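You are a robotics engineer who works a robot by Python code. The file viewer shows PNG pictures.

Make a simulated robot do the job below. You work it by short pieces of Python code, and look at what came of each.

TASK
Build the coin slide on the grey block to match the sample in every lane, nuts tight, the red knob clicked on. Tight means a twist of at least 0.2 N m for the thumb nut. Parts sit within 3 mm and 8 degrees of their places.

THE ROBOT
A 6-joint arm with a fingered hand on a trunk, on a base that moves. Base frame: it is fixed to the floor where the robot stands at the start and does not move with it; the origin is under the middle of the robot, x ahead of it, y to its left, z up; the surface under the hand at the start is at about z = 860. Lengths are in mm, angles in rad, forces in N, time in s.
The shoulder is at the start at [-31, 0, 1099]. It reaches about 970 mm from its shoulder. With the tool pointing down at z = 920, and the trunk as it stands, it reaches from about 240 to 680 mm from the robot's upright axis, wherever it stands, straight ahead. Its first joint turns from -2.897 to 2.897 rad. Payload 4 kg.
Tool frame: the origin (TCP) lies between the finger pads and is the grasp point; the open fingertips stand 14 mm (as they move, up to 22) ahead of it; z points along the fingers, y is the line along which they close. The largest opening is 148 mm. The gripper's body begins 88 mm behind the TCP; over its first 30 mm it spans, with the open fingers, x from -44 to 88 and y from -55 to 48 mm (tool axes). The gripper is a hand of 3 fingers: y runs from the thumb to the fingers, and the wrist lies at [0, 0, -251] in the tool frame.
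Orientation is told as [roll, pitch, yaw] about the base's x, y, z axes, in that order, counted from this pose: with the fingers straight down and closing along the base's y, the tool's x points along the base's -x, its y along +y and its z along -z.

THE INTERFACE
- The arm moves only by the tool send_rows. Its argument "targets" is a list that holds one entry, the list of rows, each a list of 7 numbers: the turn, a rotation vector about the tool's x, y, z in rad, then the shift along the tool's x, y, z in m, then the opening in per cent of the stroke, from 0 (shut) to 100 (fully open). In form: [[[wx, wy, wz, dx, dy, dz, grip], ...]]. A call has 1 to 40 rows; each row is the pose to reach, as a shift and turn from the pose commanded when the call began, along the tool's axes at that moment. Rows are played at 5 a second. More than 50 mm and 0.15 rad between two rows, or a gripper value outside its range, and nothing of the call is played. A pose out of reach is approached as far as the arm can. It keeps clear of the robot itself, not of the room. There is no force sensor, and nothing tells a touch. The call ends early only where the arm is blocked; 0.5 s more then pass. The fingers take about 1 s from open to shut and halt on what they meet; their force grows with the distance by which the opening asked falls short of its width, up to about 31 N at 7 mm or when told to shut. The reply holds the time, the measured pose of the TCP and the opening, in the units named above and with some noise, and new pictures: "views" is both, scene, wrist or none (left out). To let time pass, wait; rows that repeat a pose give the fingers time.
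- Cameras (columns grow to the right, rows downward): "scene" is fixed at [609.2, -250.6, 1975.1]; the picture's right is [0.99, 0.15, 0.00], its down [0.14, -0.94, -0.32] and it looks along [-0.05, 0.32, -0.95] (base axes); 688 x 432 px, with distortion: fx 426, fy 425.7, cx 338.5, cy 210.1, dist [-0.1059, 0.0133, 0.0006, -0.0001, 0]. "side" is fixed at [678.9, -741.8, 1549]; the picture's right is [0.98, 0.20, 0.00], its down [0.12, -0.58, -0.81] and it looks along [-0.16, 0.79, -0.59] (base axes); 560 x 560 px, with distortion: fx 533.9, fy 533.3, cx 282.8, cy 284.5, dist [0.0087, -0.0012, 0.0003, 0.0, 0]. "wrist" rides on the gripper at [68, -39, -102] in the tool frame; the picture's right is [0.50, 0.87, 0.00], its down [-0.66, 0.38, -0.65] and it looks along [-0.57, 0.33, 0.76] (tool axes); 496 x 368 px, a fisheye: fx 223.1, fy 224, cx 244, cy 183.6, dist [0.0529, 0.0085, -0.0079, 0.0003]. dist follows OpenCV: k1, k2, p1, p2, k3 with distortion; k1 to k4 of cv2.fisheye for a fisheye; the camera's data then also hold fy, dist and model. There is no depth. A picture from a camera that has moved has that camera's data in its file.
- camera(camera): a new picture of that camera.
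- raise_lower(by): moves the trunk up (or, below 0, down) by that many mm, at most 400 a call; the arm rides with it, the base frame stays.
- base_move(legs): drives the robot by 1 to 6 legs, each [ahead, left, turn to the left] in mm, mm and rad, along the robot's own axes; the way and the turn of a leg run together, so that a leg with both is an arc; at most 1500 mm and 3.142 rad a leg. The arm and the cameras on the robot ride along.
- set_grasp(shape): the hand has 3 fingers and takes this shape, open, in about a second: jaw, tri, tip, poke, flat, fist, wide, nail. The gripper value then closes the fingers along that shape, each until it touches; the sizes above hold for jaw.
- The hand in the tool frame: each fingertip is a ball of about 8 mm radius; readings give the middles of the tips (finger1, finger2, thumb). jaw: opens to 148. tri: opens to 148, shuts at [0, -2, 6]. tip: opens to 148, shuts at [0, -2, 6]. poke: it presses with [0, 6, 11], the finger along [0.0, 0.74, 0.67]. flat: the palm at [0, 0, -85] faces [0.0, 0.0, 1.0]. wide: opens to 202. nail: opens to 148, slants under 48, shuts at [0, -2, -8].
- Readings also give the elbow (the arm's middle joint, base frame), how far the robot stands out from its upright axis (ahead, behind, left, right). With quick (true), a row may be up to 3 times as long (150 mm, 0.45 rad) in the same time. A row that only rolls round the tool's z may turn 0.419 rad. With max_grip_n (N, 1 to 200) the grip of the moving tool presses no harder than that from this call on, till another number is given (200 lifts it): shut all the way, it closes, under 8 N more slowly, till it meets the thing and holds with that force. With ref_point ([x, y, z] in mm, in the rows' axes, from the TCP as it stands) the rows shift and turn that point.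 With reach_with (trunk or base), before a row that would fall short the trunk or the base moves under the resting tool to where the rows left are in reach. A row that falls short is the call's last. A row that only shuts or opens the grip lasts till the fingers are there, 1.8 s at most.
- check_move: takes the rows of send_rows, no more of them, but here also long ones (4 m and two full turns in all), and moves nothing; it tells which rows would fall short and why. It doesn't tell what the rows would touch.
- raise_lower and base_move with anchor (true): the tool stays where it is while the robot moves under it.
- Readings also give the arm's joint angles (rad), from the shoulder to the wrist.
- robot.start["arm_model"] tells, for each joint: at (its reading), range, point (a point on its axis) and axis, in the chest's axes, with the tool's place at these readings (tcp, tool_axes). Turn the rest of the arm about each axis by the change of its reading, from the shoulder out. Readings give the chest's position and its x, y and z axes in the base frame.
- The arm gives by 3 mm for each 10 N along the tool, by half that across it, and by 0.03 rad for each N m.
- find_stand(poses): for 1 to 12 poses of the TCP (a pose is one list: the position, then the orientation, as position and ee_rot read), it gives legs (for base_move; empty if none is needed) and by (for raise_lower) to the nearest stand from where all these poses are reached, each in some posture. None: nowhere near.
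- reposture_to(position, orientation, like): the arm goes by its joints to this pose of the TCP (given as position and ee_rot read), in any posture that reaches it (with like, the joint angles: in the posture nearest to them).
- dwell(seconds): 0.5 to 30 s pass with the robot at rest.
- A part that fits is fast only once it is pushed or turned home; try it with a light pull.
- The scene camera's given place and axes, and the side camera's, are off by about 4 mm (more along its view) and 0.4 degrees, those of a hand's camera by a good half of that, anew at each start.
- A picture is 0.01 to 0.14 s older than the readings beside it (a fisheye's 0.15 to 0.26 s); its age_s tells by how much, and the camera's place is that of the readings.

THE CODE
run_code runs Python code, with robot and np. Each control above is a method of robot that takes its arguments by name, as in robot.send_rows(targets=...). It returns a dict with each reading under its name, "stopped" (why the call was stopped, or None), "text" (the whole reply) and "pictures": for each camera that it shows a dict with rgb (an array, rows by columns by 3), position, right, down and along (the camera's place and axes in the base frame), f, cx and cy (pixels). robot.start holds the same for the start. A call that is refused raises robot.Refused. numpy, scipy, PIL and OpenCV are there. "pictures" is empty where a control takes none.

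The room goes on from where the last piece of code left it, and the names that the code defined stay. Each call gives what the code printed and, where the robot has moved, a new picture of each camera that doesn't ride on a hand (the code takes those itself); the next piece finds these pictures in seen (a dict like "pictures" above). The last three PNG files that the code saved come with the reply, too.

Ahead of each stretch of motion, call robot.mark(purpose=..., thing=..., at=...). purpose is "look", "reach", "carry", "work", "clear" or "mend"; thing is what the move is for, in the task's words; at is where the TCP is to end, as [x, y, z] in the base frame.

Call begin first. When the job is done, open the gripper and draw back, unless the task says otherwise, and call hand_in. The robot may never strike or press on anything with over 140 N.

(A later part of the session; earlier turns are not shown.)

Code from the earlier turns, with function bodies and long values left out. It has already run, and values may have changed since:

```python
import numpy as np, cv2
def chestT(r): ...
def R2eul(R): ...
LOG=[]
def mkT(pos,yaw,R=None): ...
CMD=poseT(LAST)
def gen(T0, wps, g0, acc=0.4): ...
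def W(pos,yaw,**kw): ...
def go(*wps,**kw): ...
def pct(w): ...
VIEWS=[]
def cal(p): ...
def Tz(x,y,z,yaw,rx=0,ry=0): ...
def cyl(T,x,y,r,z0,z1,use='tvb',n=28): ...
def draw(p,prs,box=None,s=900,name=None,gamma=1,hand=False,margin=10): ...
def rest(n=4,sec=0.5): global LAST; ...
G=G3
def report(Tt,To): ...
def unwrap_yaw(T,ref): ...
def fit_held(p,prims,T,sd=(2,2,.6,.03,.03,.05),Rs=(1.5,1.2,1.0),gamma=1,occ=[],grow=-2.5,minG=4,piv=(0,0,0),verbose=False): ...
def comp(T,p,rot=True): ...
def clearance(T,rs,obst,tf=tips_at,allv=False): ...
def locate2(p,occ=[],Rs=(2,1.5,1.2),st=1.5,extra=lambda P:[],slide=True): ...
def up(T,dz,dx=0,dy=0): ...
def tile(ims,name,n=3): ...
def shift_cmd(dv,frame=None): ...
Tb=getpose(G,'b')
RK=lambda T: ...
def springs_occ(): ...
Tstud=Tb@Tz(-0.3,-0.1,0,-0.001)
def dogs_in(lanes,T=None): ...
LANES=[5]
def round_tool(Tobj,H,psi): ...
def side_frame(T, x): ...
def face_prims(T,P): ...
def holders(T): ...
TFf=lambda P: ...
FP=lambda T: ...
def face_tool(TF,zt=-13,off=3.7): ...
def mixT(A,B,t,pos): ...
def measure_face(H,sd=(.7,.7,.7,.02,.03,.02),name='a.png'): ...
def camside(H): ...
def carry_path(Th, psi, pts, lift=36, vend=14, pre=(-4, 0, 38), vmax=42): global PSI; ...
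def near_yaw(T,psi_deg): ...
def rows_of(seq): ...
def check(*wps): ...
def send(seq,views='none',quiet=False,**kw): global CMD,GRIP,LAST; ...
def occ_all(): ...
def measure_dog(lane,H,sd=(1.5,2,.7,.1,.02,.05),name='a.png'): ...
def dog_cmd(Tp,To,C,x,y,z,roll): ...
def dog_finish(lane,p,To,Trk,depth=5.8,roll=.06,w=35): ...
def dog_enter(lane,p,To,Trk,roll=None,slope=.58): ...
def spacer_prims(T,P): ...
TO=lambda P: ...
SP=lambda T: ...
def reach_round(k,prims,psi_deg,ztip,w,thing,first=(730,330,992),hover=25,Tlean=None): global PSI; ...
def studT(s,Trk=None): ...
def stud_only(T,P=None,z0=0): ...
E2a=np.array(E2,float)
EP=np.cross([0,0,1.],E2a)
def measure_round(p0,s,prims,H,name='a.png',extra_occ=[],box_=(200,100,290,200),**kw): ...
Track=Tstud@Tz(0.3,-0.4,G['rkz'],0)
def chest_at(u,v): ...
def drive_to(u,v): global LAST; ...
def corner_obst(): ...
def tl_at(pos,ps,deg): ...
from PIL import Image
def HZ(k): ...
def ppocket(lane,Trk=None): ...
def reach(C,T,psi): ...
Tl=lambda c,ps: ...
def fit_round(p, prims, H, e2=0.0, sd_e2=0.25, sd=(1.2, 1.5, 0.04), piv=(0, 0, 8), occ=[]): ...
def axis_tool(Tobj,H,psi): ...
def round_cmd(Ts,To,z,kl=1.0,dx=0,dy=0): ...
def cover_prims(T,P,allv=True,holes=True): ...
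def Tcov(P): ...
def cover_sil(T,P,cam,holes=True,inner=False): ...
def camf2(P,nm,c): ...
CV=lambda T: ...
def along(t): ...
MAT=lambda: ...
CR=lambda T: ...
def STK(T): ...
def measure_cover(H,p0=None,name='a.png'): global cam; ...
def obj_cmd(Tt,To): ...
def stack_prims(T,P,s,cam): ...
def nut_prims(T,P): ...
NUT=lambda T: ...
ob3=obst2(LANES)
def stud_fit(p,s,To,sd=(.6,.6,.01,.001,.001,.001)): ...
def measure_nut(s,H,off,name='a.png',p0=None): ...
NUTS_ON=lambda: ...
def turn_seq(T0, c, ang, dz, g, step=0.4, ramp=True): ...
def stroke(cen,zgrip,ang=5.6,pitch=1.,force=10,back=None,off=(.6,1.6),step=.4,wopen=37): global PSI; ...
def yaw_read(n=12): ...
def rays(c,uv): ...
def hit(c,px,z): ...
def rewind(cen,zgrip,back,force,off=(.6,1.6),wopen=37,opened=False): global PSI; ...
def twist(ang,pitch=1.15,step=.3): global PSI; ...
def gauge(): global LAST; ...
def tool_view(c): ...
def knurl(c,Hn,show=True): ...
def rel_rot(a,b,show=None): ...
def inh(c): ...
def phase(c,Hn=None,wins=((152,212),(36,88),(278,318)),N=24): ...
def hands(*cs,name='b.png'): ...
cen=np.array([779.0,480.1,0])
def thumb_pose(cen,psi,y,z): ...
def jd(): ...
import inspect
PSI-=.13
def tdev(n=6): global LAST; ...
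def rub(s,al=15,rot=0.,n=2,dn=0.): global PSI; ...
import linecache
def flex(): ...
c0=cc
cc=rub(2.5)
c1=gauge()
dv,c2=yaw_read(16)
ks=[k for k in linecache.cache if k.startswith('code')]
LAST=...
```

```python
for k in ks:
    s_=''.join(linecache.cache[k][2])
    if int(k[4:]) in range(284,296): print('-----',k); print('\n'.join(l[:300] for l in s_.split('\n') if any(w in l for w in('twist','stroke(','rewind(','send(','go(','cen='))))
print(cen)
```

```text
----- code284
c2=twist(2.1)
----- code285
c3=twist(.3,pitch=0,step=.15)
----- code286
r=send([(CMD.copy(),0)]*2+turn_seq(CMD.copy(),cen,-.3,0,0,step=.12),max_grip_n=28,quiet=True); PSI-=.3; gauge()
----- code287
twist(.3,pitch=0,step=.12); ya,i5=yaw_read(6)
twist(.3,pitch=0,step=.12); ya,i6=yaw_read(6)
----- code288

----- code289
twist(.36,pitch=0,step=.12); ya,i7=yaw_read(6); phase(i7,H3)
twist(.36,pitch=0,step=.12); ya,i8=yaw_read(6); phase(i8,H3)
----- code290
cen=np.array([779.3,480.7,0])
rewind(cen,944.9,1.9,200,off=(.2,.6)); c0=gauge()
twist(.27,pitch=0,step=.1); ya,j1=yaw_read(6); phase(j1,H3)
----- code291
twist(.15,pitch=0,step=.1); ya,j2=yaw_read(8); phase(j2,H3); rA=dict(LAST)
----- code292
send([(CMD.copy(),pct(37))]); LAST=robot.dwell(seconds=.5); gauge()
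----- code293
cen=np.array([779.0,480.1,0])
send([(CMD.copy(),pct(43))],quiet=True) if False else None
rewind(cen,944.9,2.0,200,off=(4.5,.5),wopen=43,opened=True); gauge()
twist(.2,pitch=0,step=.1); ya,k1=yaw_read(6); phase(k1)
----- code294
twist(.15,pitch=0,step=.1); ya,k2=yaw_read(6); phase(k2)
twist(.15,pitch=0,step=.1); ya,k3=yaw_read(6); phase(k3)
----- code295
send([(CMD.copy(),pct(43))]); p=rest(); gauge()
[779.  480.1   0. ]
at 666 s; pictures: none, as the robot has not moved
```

```python
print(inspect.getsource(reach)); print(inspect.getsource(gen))
for ps in(10,20,28):
    T=mkT(np.array([G['n2x'],G['n2y'],G['n2z']+9.8+6]),np.radians(ps)); print(ps,reach(chestT(LAST),T,0))
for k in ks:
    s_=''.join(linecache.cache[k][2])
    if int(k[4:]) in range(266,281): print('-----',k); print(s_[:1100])
```

```text
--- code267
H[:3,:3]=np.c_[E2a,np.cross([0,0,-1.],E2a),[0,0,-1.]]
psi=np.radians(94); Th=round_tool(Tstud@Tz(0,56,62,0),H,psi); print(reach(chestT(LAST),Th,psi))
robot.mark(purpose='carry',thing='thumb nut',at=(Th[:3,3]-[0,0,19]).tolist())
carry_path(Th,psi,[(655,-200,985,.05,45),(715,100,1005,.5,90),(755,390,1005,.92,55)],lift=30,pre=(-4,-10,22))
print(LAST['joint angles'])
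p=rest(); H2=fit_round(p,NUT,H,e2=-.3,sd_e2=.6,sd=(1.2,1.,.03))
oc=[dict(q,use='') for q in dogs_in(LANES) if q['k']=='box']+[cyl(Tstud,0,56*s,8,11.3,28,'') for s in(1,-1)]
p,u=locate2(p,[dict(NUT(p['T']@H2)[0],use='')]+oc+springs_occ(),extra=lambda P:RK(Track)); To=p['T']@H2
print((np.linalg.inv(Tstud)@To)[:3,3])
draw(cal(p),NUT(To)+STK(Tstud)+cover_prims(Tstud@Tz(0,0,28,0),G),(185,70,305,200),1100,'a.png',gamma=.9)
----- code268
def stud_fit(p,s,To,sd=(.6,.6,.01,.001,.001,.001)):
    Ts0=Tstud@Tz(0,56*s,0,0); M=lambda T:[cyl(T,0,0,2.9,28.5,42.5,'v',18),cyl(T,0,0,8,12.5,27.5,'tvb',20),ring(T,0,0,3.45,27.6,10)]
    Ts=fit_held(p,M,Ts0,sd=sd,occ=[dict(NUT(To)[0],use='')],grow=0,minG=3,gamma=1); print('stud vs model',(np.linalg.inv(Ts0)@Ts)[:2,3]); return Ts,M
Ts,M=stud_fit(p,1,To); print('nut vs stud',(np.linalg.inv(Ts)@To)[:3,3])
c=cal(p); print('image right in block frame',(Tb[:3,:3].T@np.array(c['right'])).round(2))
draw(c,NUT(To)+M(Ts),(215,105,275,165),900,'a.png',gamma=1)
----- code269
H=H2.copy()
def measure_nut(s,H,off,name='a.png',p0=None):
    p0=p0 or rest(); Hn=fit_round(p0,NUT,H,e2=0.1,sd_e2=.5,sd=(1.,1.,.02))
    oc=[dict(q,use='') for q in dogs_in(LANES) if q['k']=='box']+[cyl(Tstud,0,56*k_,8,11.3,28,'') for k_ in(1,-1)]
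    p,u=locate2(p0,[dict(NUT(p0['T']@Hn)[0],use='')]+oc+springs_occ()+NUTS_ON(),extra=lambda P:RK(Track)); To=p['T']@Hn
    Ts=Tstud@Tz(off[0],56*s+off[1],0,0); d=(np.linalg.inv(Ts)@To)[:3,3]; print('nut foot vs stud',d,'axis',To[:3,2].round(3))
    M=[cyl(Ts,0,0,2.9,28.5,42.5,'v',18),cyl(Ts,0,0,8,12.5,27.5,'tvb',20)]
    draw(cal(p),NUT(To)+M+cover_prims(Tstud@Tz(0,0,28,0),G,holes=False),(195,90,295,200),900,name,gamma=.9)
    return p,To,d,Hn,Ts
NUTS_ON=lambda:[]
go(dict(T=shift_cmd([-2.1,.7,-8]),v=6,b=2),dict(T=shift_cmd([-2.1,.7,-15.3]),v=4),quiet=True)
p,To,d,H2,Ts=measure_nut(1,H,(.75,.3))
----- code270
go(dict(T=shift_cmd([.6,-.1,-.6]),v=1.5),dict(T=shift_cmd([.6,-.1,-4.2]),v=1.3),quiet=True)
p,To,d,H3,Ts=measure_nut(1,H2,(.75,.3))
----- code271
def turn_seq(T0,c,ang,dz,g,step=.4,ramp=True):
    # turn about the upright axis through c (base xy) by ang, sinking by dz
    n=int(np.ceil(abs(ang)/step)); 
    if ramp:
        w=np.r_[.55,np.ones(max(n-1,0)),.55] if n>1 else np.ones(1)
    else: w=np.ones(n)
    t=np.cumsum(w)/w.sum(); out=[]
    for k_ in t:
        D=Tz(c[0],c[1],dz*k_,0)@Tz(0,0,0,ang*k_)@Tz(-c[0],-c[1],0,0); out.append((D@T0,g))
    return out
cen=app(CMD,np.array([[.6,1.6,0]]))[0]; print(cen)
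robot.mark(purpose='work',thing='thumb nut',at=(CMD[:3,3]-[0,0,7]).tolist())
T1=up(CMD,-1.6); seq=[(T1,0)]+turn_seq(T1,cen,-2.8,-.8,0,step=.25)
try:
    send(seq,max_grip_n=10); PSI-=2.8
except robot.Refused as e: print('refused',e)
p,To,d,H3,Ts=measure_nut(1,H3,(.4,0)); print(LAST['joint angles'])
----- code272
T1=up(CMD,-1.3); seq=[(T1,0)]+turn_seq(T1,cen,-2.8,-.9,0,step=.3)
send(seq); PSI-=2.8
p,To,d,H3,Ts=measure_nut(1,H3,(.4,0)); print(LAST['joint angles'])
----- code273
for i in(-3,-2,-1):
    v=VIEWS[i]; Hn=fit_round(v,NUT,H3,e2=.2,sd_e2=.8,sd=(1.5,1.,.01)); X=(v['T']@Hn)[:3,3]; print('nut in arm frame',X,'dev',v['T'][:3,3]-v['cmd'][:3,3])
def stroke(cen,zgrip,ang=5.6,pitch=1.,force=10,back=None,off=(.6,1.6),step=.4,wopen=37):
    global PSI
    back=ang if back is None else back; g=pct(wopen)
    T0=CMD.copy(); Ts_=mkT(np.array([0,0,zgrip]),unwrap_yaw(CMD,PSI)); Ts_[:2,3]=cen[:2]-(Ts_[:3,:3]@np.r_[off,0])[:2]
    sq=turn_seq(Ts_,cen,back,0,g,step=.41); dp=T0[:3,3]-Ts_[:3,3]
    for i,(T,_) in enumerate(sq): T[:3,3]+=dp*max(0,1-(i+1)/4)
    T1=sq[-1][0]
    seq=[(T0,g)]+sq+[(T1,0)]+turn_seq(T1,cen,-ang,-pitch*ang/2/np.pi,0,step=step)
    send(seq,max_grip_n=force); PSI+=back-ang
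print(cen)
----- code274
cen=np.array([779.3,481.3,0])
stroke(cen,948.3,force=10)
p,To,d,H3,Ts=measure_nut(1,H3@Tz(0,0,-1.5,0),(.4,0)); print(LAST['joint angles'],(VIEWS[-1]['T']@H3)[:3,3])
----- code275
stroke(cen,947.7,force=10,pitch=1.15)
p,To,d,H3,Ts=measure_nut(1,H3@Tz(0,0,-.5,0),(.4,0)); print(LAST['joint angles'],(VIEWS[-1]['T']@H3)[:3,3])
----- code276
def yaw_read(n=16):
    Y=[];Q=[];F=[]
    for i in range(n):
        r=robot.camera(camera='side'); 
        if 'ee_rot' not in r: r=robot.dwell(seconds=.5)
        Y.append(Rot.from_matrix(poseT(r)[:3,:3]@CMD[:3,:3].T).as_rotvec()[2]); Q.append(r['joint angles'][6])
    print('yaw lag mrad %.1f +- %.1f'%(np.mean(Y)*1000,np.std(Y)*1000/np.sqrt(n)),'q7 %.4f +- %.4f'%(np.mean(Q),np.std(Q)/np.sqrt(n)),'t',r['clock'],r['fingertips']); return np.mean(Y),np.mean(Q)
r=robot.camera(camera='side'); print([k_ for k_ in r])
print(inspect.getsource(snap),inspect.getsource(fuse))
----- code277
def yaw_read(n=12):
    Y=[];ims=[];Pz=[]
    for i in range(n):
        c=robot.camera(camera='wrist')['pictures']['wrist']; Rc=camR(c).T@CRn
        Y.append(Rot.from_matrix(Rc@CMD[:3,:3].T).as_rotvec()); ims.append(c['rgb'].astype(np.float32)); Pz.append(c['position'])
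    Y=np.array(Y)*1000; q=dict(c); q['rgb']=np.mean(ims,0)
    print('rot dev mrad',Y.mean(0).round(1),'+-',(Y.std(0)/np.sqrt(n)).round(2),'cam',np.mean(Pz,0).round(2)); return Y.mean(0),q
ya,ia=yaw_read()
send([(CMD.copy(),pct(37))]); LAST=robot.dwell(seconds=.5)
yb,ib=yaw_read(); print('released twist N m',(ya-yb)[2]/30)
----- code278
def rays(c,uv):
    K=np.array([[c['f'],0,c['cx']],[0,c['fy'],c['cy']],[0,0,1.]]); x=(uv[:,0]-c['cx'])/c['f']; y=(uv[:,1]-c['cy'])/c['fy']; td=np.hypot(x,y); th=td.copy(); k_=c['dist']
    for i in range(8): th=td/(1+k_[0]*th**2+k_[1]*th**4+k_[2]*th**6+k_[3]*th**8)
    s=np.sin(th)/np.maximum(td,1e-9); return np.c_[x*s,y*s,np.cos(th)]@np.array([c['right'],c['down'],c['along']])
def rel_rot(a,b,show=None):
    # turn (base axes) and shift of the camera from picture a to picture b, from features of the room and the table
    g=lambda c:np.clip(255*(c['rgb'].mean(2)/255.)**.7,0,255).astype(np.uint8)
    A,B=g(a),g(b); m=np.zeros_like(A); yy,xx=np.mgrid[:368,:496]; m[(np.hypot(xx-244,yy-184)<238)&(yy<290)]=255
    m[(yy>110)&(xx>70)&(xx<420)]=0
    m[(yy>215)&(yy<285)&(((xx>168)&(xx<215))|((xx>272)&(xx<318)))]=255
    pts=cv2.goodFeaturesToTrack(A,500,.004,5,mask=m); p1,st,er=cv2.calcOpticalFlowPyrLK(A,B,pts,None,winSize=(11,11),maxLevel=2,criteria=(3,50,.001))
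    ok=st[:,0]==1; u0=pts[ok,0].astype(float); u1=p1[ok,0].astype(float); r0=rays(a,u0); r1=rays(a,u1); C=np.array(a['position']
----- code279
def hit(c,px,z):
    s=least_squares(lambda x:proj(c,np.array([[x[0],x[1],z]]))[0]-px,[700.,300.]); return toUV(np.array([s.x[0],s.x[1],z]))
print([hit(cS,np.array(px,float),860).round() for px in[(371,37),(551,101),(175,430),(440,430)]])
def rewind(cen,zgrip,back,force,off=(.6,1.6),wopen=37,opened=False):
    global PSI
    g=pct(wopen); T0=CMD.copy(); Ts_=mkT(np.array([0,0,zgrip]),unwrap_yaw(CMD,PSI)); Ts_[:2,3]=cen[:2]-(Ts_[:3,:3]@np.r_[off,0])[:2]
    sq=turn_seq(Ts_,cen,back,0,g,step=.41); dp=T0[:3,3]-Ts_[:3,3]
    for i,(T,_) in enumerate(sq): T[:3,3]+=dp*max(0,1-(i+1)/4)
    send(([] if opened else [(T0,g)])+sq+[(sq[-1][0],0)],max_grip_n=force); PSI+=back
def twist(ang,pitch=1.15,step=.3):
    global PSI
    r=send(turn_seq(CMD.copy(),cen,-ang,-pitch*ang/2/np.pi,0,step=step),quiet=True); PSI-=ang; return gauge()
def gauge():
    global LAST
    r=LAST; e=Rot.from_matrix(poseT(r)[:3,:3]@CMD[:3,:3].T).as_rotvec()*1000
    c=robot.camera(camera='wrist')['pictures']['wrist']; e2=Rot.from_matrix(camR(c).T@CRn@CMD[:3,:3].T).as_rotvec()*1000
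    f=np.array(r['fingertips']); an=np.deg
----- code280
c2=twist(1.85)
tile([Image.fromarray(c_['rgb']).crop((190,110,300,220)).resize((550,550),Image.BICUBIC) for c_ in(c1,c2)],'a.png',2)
at 666 s; pictures: none, as the robot has not moved
```

```python
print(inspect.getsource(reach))
for ps in(10,20,28):
    T=mkT(np.array([G['n2x'],G['n2y'],G['n2z']+9.8+6]),np.radians(ps)); print(ps,reach(chestT(LAST),T,0),reach(chestT(LAST),up(T,50),0))
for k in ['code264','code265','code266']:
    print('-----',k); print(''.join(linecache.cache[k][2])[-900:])
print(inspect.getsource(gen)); print(G['n1x'],G['n1y'])
```

```text
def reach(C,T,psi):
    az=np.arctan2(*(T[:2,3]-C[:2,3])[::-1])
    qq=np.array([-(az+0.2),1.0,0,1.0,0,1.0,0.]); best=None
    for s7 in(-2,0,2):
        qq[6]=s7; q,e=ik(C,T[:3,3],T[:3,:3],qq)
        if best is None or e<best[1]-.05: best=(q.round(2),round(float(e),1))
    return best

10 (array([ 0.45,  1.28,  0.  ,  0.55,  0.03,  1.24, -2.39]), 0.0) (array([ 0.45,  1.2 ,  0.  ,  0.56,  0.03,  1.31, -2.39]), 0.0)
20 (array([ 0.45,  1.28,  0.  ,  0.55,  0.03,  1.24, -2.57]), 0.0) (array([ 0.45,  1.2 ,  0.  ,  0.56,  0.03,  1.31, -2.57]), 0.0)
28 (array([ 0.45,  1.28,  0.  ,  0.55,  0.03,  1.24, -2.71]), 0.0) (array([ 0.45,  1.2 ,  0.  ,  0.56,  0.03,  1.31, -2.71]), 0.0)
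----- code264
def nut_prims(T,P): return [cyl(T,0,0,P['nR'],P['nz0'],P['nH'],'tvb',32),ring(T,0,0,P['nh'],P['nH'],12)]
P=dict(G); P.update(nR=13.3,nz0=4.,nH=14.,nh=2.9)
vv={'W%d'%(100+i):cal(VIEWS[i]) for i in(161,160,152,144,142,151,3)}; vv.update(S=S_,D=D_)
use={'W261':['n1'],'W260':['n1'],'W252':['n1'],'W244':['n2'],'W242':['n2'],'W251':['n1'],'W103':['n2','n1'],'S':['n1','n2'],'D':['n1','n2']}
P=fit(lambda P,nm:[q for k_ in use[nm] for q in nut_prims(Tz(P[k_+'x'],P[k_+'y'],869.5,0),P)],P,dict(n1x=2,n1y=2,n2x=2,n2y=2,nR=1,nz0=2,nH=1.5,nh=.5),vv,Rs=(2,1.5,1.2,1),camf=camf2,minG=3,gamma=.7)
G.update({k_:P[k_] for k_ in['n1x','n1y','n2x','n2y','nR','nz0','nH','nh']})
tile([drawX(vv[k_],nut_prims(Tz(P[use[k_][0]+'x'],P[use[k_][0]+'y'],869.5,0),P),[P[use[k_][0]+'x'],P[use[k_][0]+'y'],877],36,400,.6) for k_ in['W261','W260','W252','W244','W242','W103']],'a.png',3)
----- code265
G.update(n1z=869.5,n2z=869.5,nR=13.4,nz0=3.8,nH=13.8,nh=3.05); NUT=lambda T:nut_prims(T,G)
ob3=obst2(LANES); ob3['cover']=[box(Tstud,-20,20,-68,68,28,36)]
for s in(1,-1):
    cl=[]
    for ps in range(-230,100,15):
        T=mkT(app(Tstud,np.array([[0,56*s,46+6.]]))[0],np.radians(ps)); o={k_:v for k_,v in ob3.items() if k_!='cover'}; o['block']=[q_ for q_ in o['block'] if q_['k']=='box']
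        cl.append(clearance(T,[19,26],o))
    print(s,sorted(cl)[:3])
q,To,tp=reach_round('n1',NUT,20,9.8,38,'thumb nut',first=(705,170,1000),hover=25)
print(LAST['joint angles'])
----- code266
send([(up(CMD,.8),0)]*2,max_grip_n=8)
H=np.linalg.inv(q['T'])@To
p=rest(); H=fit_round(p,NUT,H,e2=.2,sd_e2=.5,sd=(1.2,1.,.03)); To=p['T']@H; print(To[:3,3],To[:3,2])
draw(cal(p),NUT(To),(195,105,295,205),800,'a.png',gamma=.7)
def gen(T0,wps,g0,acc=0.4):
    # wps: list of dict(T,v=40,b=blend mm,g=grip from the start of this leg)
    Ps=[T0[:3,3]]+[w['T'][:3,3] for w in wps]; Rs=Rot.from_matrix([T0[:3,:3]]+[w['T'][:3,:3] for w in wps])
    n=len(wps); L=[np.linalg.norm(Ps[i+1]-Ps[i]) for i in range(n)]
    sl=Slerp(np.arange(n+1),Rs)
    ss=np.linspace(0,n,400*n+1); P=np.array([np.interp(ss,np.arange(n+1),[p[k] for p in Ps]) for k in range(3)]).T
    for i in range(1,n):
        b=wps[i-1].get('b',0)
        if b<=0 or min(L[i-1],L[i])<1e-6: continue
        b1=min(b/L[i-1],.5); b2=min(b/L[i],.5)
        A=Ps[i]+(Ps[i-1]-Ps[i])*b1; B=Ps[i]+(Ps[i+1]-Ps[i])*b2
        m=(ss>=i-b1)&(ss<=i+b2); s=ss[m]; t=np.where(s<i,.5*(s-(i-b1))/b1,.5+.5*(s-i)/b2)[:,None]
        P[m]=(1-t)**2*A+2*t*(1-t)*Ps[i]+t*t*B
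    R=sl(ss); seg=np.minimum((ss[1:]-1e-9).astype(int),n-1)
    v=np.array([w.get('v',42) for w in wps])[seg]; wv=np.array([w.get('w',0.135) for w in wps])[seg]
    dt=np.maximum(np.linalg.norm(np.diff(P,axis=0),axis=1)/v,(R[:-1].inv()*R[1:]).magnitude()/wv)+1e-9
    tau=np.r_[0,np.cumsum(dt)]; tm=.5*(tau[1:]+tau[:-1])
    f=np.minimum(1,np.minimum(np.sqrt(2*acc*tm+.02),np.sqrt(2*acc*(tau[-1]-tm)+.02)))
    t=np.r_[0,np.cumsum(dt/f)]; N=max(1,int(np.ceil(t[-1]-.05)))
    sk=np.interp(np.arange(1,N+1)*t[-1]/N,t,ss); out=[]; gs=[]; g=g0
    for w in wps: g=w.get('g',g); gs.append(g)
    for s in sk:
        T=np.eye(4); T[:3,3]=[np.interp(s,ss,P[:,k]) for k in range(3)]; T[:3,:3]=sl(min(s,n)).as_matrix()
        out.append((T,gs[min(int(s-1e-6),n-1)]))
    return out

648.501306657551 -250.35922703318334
at 666 s; pictures: none, as the robot has not moved
```

```python
Ta=CMD.copy(); Ta[:3,3]=[769.5,483,946]; Tl=Ta.copy(); Tl[:3,3]=[768,478,982]
robot.mark(purpose='clear',thing='thumb nut',at=Tl[:3,3].tolist())
k='n2'; psi=np.radians(26); T0_=Tz(G['n2x'],G['n2y'],G['n2z'],0); Tg=mkT(T0_[:3,3]+[0,0,9.8+6],psi); pg=Tg[:3,3]; y0=unwrap_yaw(CMD,PSI); f=lambda t:y0+(psi-y0)*t
wp0=[dict(T=Ta,v=7,b=4),dict(T=Tl,v=18,b=16)]
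wp=[W((745,400,1003),f(.15),b=50,g=pct(38)),W((715,130,1000),f(.5),b=80),dict(T=up(Tg,982-pg[2],0,55),b=45),dict(T=up(Tg,25+24),b=16),dict(T=up(Tg,25),v=16)]
seq=check(*(wp0+wp)); n0=[i for i,(T,_) in enumerate(seq) if T[2,3]>975][0]+1
o={k_:v for k_,v in ob3.items()}; print(len(seq),n0,min(clearance(T,[27,30],o) for T,_ in seq[n0:]))
send(seq[:n0],quiet=True)
robot.mark(purpose='reach',thing='thumb nut',at=pg.tolist())
send(seq[n0:],quiet=True); PSI=psi
p=rest(); To=fit_held(p,NUT,T0_,sd=(2,2,.6,.001,.001,.001),gamma=.7,grow=0,minG=3); report(T0_,To); print(To[:3,3],LAST['joint angles'])
draw(cal(p),NUT(To),(180,90,310,210),800,'a.png',gamma=.7)
```

```text
25 5 (35.3, 'sample', 'F1', 0, 30.0)
rest pos [ 717.88 -254.44  910.62] rot [ -3.73   3.89 452.52] dev [0.75 0.44 0.32] [-5.1  1.9 -1.3] w 37.6 [[22.3, 13.4, 5.3], [-23.8, 12.9, 6.1], [0.1, -27.5, 5.9]]
part in target frame [-0.93  0.03  0.15] roll,pitch,yaw mrad [ 0. -0.  0.]
[ 716.2  -254.86  869.65] [0.445, 1.267, 0.0, 0.501, 0.03, 1.304, -2.669]
at 672 s; pictures: scene, side, a.png
```

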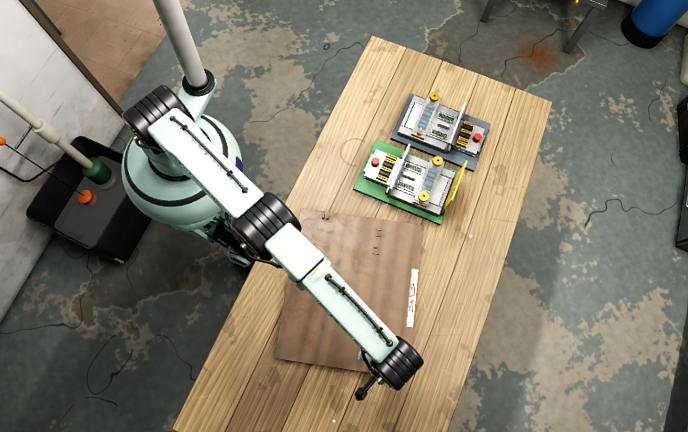

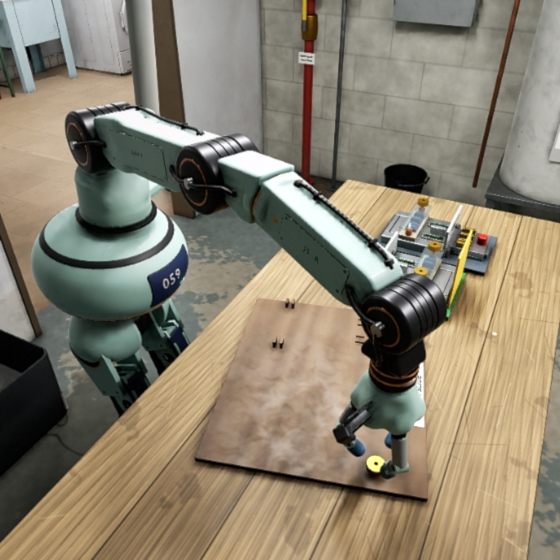

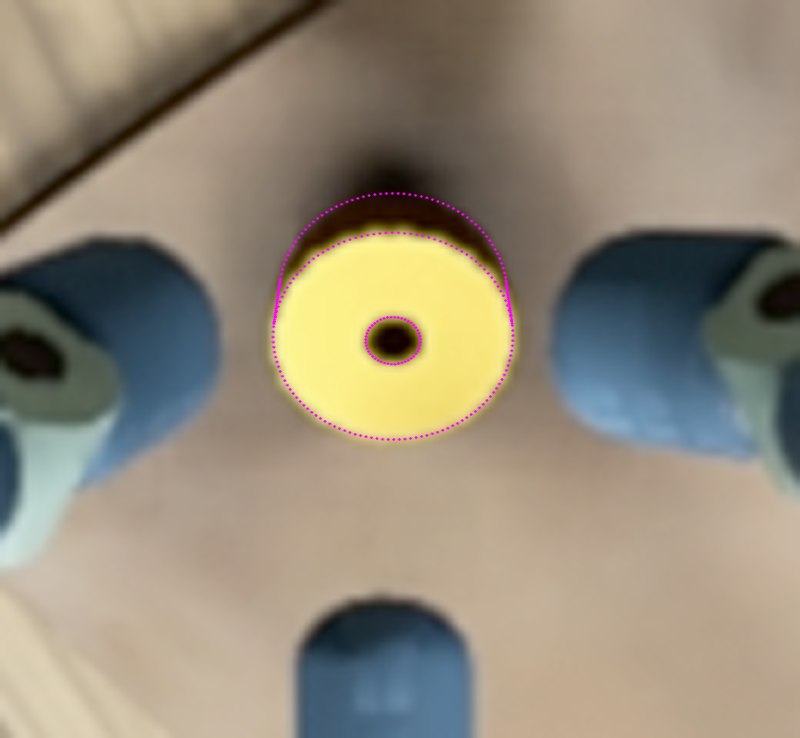

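```python
old=[v for v in VIEWS if abs(v['r']['clock']-566.3)<.2][0]
tile([Image.fromarray(np.clip(255*(np.clip(v['rgb'],0,255)/255.)**.7,0,255).astype(np.uint8)).crop((80,100,410,260)).resize((990,480),Image.BICUBIC) for v in(old,p)],'a.png',1)
```

```text
at 672 s; pictures: a.png
```

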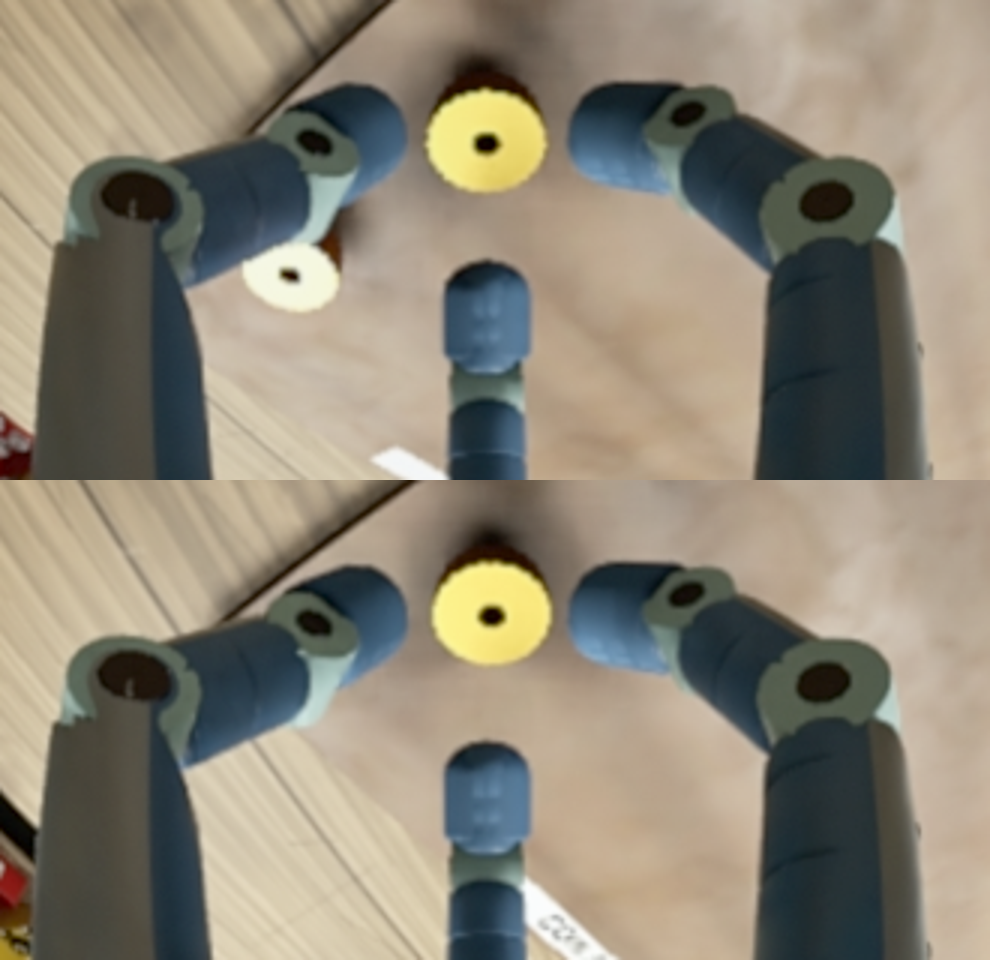

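```python
G['n2x'],G['n2y']=To[:2,3]; T0_=Tz(G['n2x'],G['n2y'],G['n2z'],0)
Tg=mkT(T0_[:3,3]+[0,0,15.8],psi); T1=comp(Tg,p); T1[:2,3]=Tg[:2,3]-.5*(p['T'][:2,3]-p['cmd'][:2,3]); T1[2,3]=Tg[2,3]+.4
robot.mark(purpose='reach',thing='thumb nut',at=T1[:3,3].tolist())
go(dict(T=up(T1,12),v=8,b=4),dict(T=T1,v=5),quiet=True)
send([(T1,0)]*2,max_grip_n=8)
p=rest(); H=np.linalg.inv(p['T'])@T0_; H=fit_round(p,NUT,H,e2=.2,sd_e2=.5,sd=(1.2,1.,.03)); To=p['T']@H; print(To[:3,3],To[:3,2])
draw(cal(p),NUT(To),(195,105,295,205),800,'a.png',gamma=.7)
```

```text
t 674.9 pos [717.0, -256.1, 886.3] dev [ 1.17 -1.02  0.6 ] w 22.9 tips [[14.8, 9.3, 5.7], [-16.8, 10.3, 6.7], [-0.3, -17.9, 4.8]]
rest pos [ 716.92 -255.83  886.09] rot [  5.65   2.33 451.68] dev [ 1.09 -0.75  0.39] [-1.   6.4 -3.4] w 22.9 [[14.8, 9.3, 5.7], [-16.8, 10.3, 6.7], [-0.3, -17.9, 4.8]]
in hand: e2 0.91 perp -0.14 grip height 8.31 lean e2 0.001 perp -0.004
[ 717.27 -254.96  871.77] [ 0. -0.  1.]
at 675 s; pictures: scene, side, a.png
```

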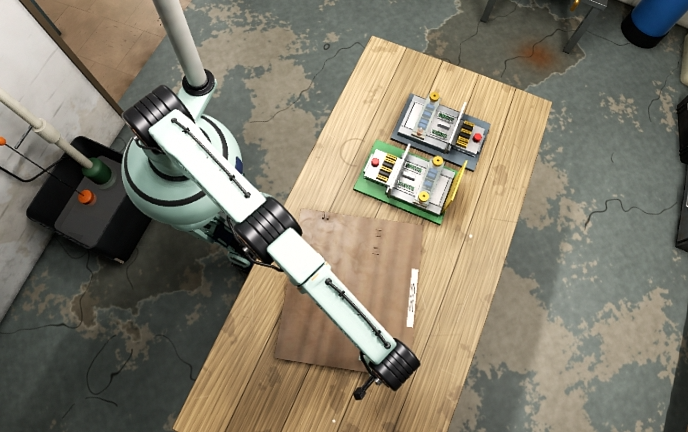

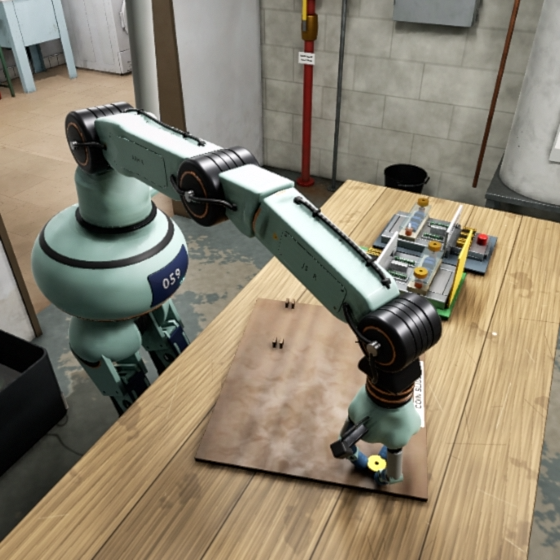

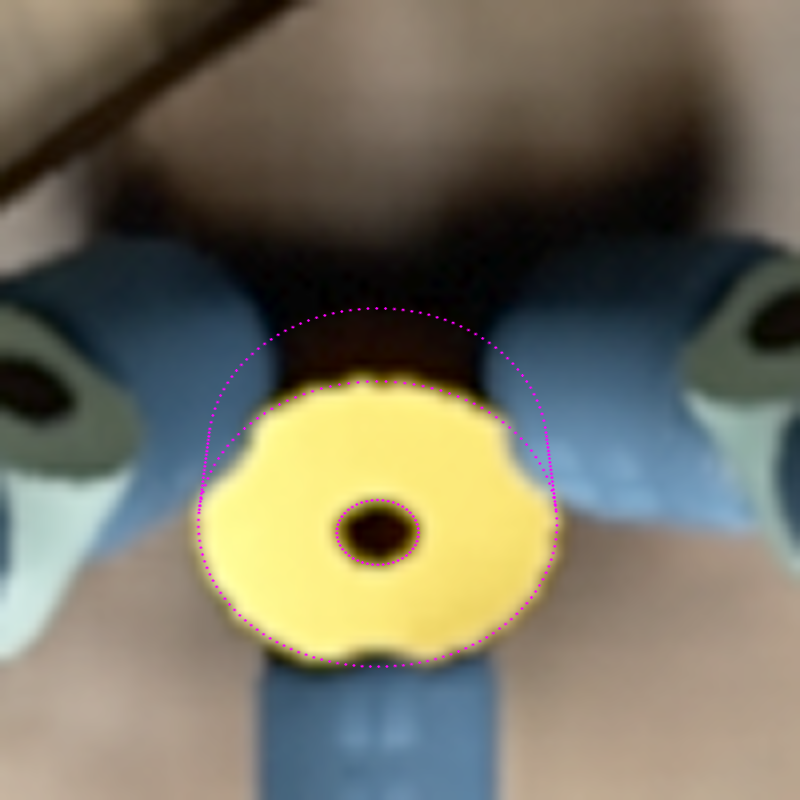

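```python
To=fit_held(p,NUT,T0_,sd=(1.5,1.5,.25,.001,.001,.001),gamma=.7,grow=-3,minG=3); H=np.linalg.inv(p['T'])@To; print(To[:3,3],H[:3,3],H[:2,3]@E2a[:2],H[:2,3]@EP[:2])
H[:3,:3]=np.c_[E2a,np.cross([0,0,-1.],E2a),[0,0,-1.]]
psi=np.radians(87); Th=round_tool(Tstud@Tz(0,-56,62,0),H,psi); print(Th[:3,3],reach(chestT(LAST),Th,psi))
robot.mark(purpose='carry',thing='thumb nut',at=(Th[:3,3]-[0,0,19]).tolist())
carry_path(Th,psi,[(717,-200,985,.05,45),(712,80,1005,.5,90),(735,290,1005,.92,45)],lift=30,pre=(-3,-10,22))
print(LAST['joint angles'])
p=rest(); H2=fit_round(p,NUT,H,e2=-.2,sd_e2=.6,sd=(1.2,1.,.03))
NUTS_ON=lambda:[dict(NUT(Tstud@Tz(0,56,35.5,0))[0],use='')]
oc=[dict(q,use='') for q in dogs_in(LANES) if q['k']=='box']+[cyl(Tstud,0,56*s,8,11.3,28,'') for s in(1,-1)]+NUTS_ON()
p,u=locate2(p,[dict(NUT(p['T']@H2)[0],use='')]+oc+springs_occ(),extra=lambda P:RK(Track)); To=p['T']@H2
Ts,M=stud_fit(p,-1,To); print('nut vs model',(np.linalg.inv(Tstud@Tz(0,-56,0,0))@To)[:3,3],'nut vs stud',(np.linalg.inv(Ts)@To)[:3,3])
draw(cal(p),NUT(To)+M(Ts)+cover_prims(Tstud@Tz(0,0,28,0),G,holes=False),(195,80,295,190),1000,'a.png',gamma=.9)
```

```text
[ 718.1  -253.7   869.65] [-2.03  1.31 16.44] 2.4125912308263846 -0.11944023012518595
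[751.2  370.41 971.98] (array([-0.51,  0.86,  0.  ,  1.17, -0.04,  1.05, -2.75]), 0.0)
[-0.513, 0.86, 0.0, 1.164, -0.038, 1.054, -2.749]
rest pos [751.8  372.46 971.35] rot [   1.99   -4.25 1515.39] dev [ 0.6   2.05 -0.63] [ 4.4  1.8 -3. ] w 21.7 [[16.5, 9.2, 5.8], [-16.8, 10.3, 6.7], [0.4, -20.0, 5.5]]
in hand: e2 0.94 perp 0.20 grip height 9.51 lean e2 0.002 perp 0.025
view shift [ 1.54 -1.84  1.27  0.18  0.56 -2.08] slide 63.36 0.02 0.0018
stud vs model [ 0.82 -0.59]
nut vs model [ 3.02 -0.2  63.59] nut vs stud [ 2.2   0.39 63.59]
at 681 s; pictures: scene, side, a.png
```

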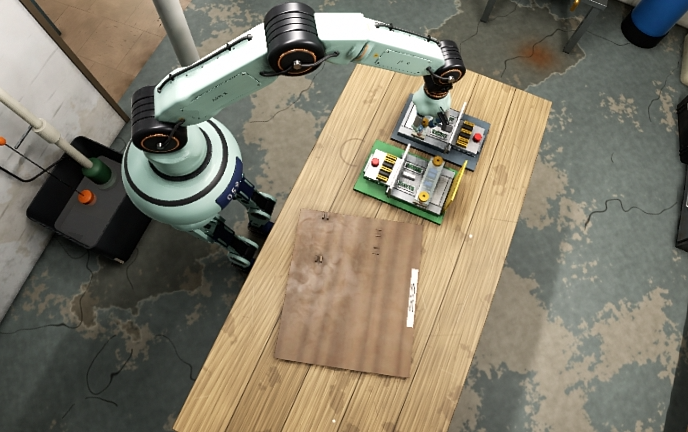

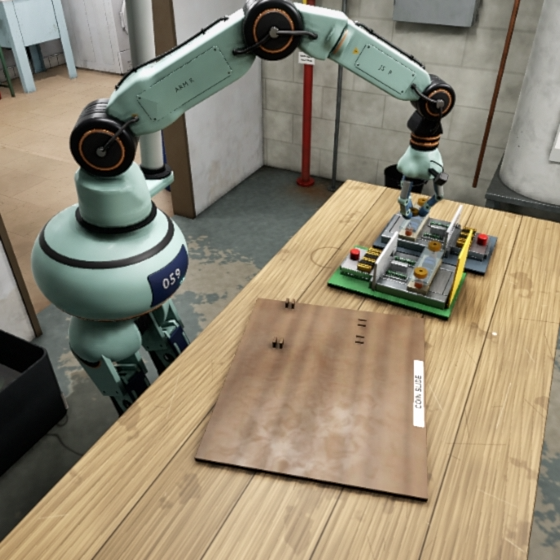

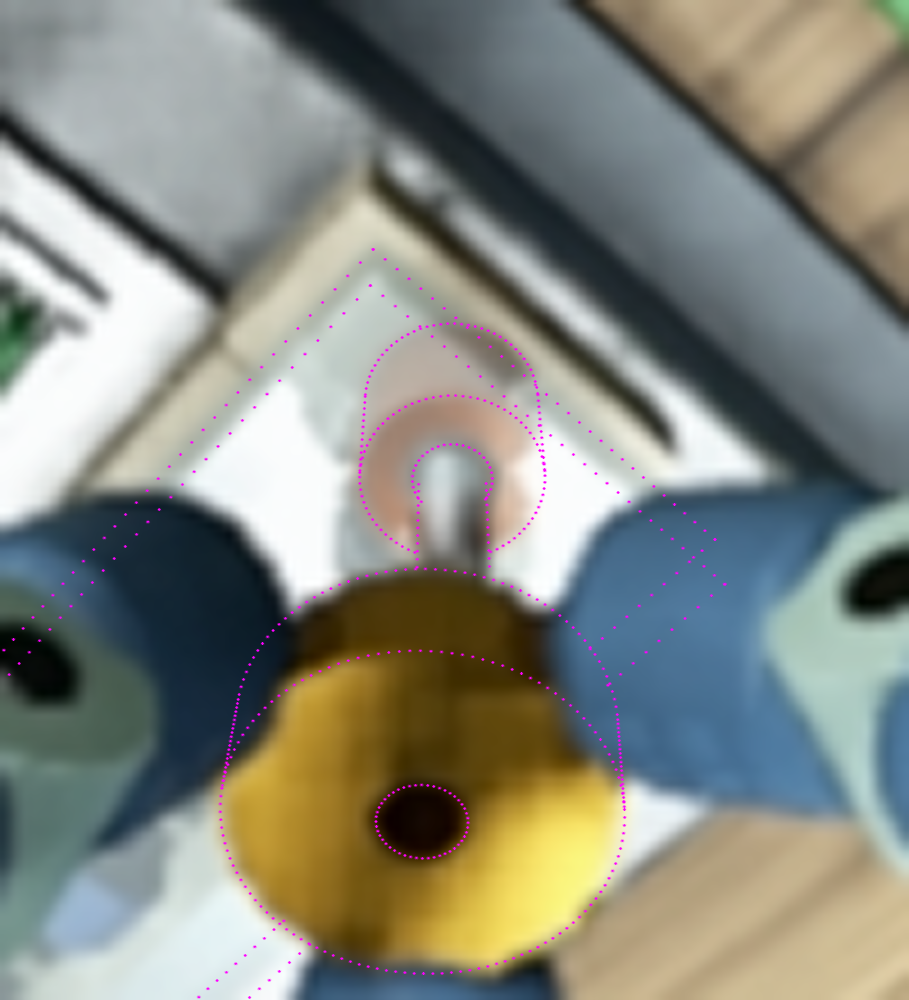

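```python
H=H2.copy()
go(dict(T=shift_cmd([-2.2,-.4,-8]),v=6,b=2),dict(T=shift_cmd([-2.2,-.4,-16.3]),v=4),quiet=True)
p,To,d,H2,Ts=measure_nut(-1,H,(.7,-.4))
```

```text
rest pos [748.86 370.44 955.6 ] rot [   1.17   -4.34 1515.14] dev [-0.11 -0.17 -0.08] [ 4.4  0.9 -3.3] w 21.7 [[16.5, 9.2, 5.8], [-16.8, 10.3, 6.7], [0.4, -20.0, 5.5]]
in hand: e2 0.71 perp 0.01 grip height 9.21 lean e2 0.004 perp 0.031
view shift [ 1.33 -0.74  0.43 -0.34  0.17 -0.15] slide 63.13 -0.03 0.0028
nut foot vs stud [-0.45 -1.88 47.29] axis [0.03 0.01 1.  ]
at 683 s; pictures: scene, side, a.png
```

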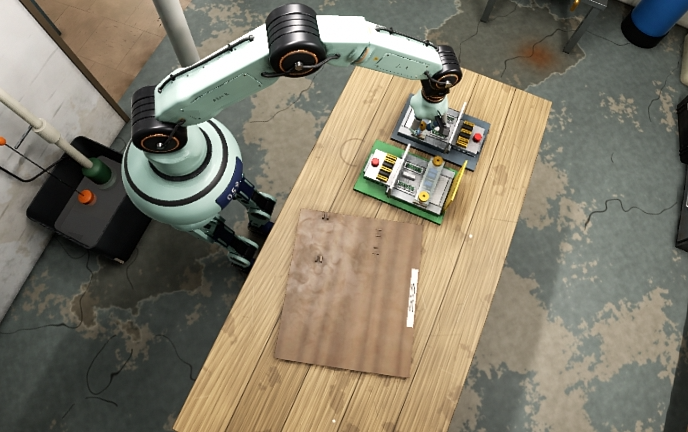

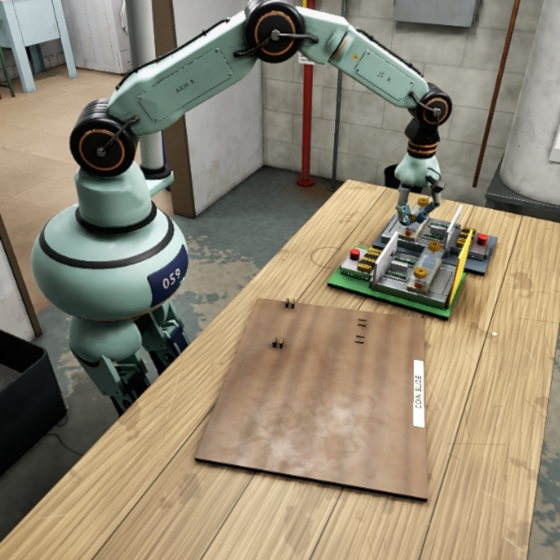

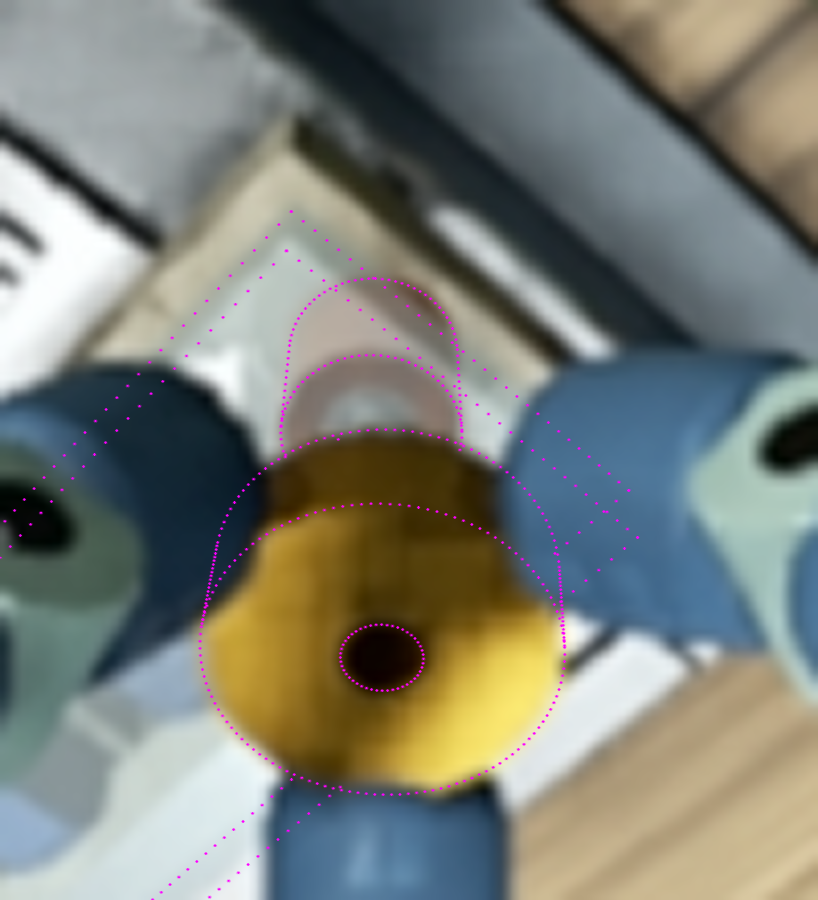

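```python
go(dict(T=shift_cmd([.4,1.7,-.6]),v=1.5),dict(T=shift_cmd([.4,1.7,-3.2]),v=1.3),quiet=True)
p,To,d,H3,Ts=measure_nut(-1,H2,(.7,-.4))
```

```text
rest pos [750.81 372.73 952.74] rot [   2.09   -3.26 1514.8 ] dev [0.99 0.58 0.27] [ 3.4  1.9 -3.6] w 21.7 [[16.5, 9.2, 5.8], [-17.4, 8.9, 5.3], [0.4, -20.0, 5.5]]
in hand: e2 0.68 perp 0.02 grip height 8.67 lean e2 0.006 perp 0.046
view shift [ 1.23 -0.98  0.28 -0.27 -0.24  0.21] slide 63.11 -0.0 0.0028
nut foot vs stud [ 0.74  0.46 44.83] axis [0.04 0.02 1.  ]
at 685 s; pictures: scene, side, a.png
```

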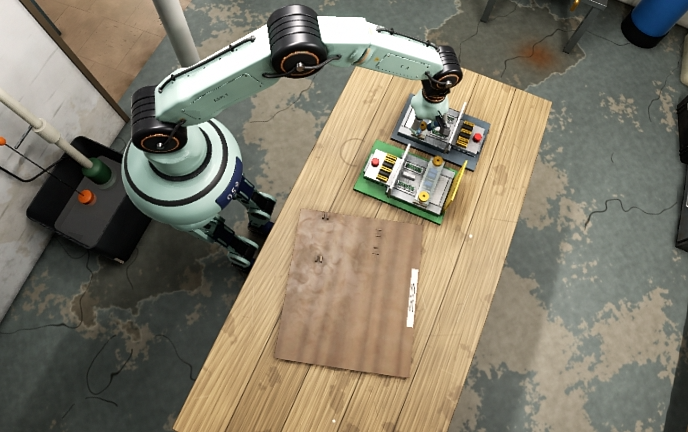

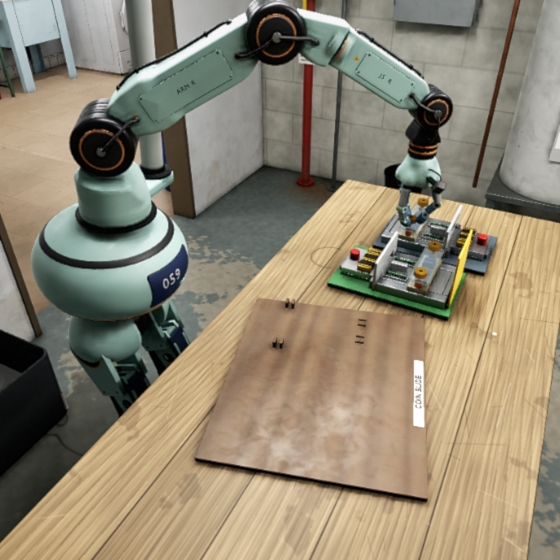

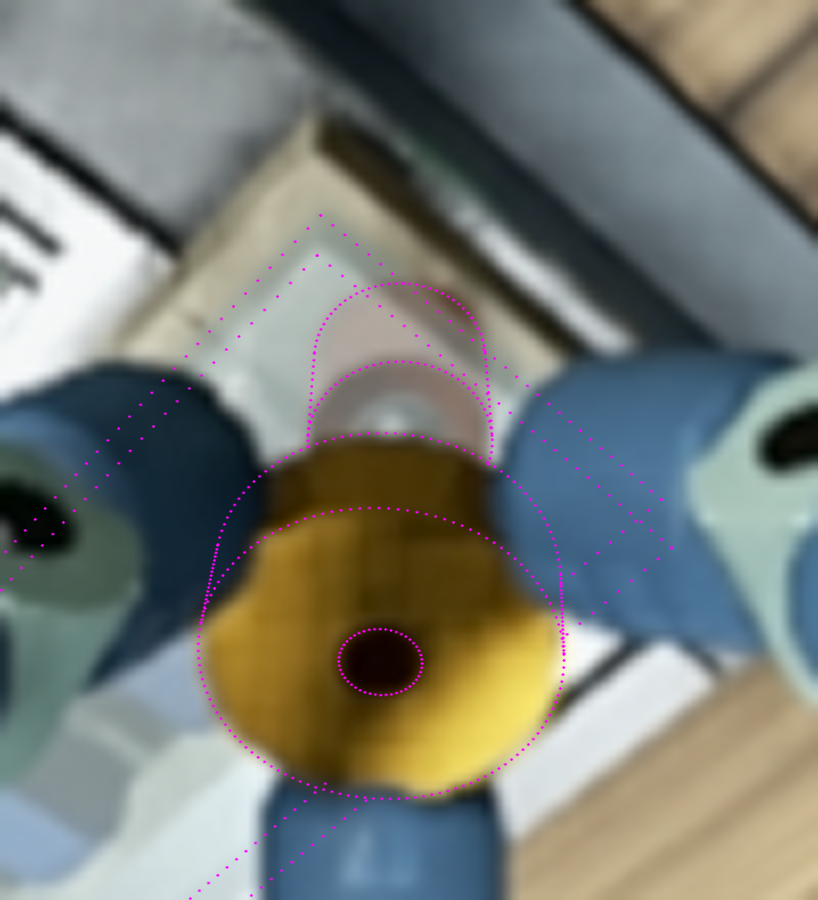

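```python
for v in VIEWS:
    if 575<v['r']['clock']<620:
        Hn=fit_round(v,NUT,H3,e2=.2,sd_e2=.6,sd=(1.5,1.5,.02)); print(v['r']['clock'],v['cmd'][:3,3],v['T'][:3,3],'nut',(v['T']@Hn)[:3,3],Hn[:3,3])
v=VIEWS[-1]; X=(v['T']@H3)[:3,3]; print('now',v['cmd'][:3,3],X,H3[:3,3],'stud in arm frame',X[:2]-(Tb[:3,:3]@np.r_[d[:2],0])[:2])
```

```text
in hand: e2 0.73 perp -1.86 grip height 9.15 lean e2 0.011 perp 0.050
576.3 [782.29 481.41 969.95] [783.8  479.12 969.24] nut [781.54 478.34 954.11] [ 0.61  2.32 15.13]
in hand: e2 0.21 perp -1.79 grip height 8.90 lean e2 0.004 perp 0.045
578.1 [780.46 482.65 954.65] [779.95 481.18 952.88] nut [778.05 480.07 937.98] [ 0.95  1.99 14.89]
in hand: e2 0.49 perp -1.85 grip height 9.01 lean e2 0.009 perp 0.048
580.0 [781.01 482.39 950.45] [780.41 481.6  950.39] nut [778.31 480.63 935.4 ] [ 0.8   2.18 14.99]
in hand: e2 0.72 perp -1.60 grip height 8.33 lean e2 -0.001 perp 0.047
583.8 [778.23 480.49 948.05] [778.11 479.22 947.78] nut [779.88 480.38 933.46] [ 0.36  2.09 14.32]
in hand: e2 0.42 perp -3.05 grip height 8.71 lean e2 -0.003 perp 0.033
587.0 [780.21 483.21 945.85] [780.07 481.82 947.07] nut [778.66 478.7  932.37] [ 1.28  3.12 14.71]
in hand: e2 0.34 perp -3.30 grip height 9.74 lean e2 0.002 perp 0.038
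596.3 [780.06 482.83 947.41] [779.97 482.03 947.07] nut [778.61 478.64 931.33] [ 1.56  3.34 15.73]
in hand: e2 0.28 perp -3.42 grip height 9.52 lean e2 0.003 perp 0.029
605.3 [780.06 482.83 946.68] [780.91 482.49 945.83] nut [779.55 478.98 930.33] [ 1.63  3.32 15.52]
in hand: e2 0.20 perp -3.66 grip height 9.75 lean e2 -0.000 perp 0.031
618.3 [780.06 482.83 945.78] [780.62 483.12 945.02] nut [779.27 479.32 929.29] [ 1.81  3.53 15.75]
now [749.82 372.15 952.48] [750.17 373.17 938.08] [-0.36  0.64 14.66] stud in arm frame [749.33 372.92]
at 685 s; pictures: none, as the robot has not moved
```

```python
go(dict(T=shift_cmd([-.6,-.3,-.5]),v=1.5),dict(T=shift_cmd([-.6,-.3,-3.0]),v=1.3),quiet=True)
p,To,d,H4,Ts=measure_nut(-1,H3,(.7,-.4)); v=VIEWS[-1]; print(v['cmd'][:3,3],(v['T']@H4)[:3,3],H4[:3,3])
```

```text
rest pos [750.   372.55 949.83] rot [  -1.22   -1.93 1514.81] dev [0.84 0.52 0.36] [ 1.9 -1.3 -3.6] w 22.3 [[15.2, 8.3, 5.6], [-16.8, 9.3, 4.7], [-0.5, -18.0, 6.2]]
in hand: e2 0.71 perp -0.06 grip height 8.19 lean e2 0.019 perp 0.057
view shift [ 1.38 -1.19  1.01  0.31  0.55  0.5 ] slide 63.33 -0.08 0.0036
nut foot vs stud [ 0.18 -0.25 43.13] axis [0.04 0.04 1.  ]
[749.16 372.02 949.48] [749.3  372.83 935.65] [-0.22  0.73 14.18]
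at 687 s; pictures: scene, side, a.png
```

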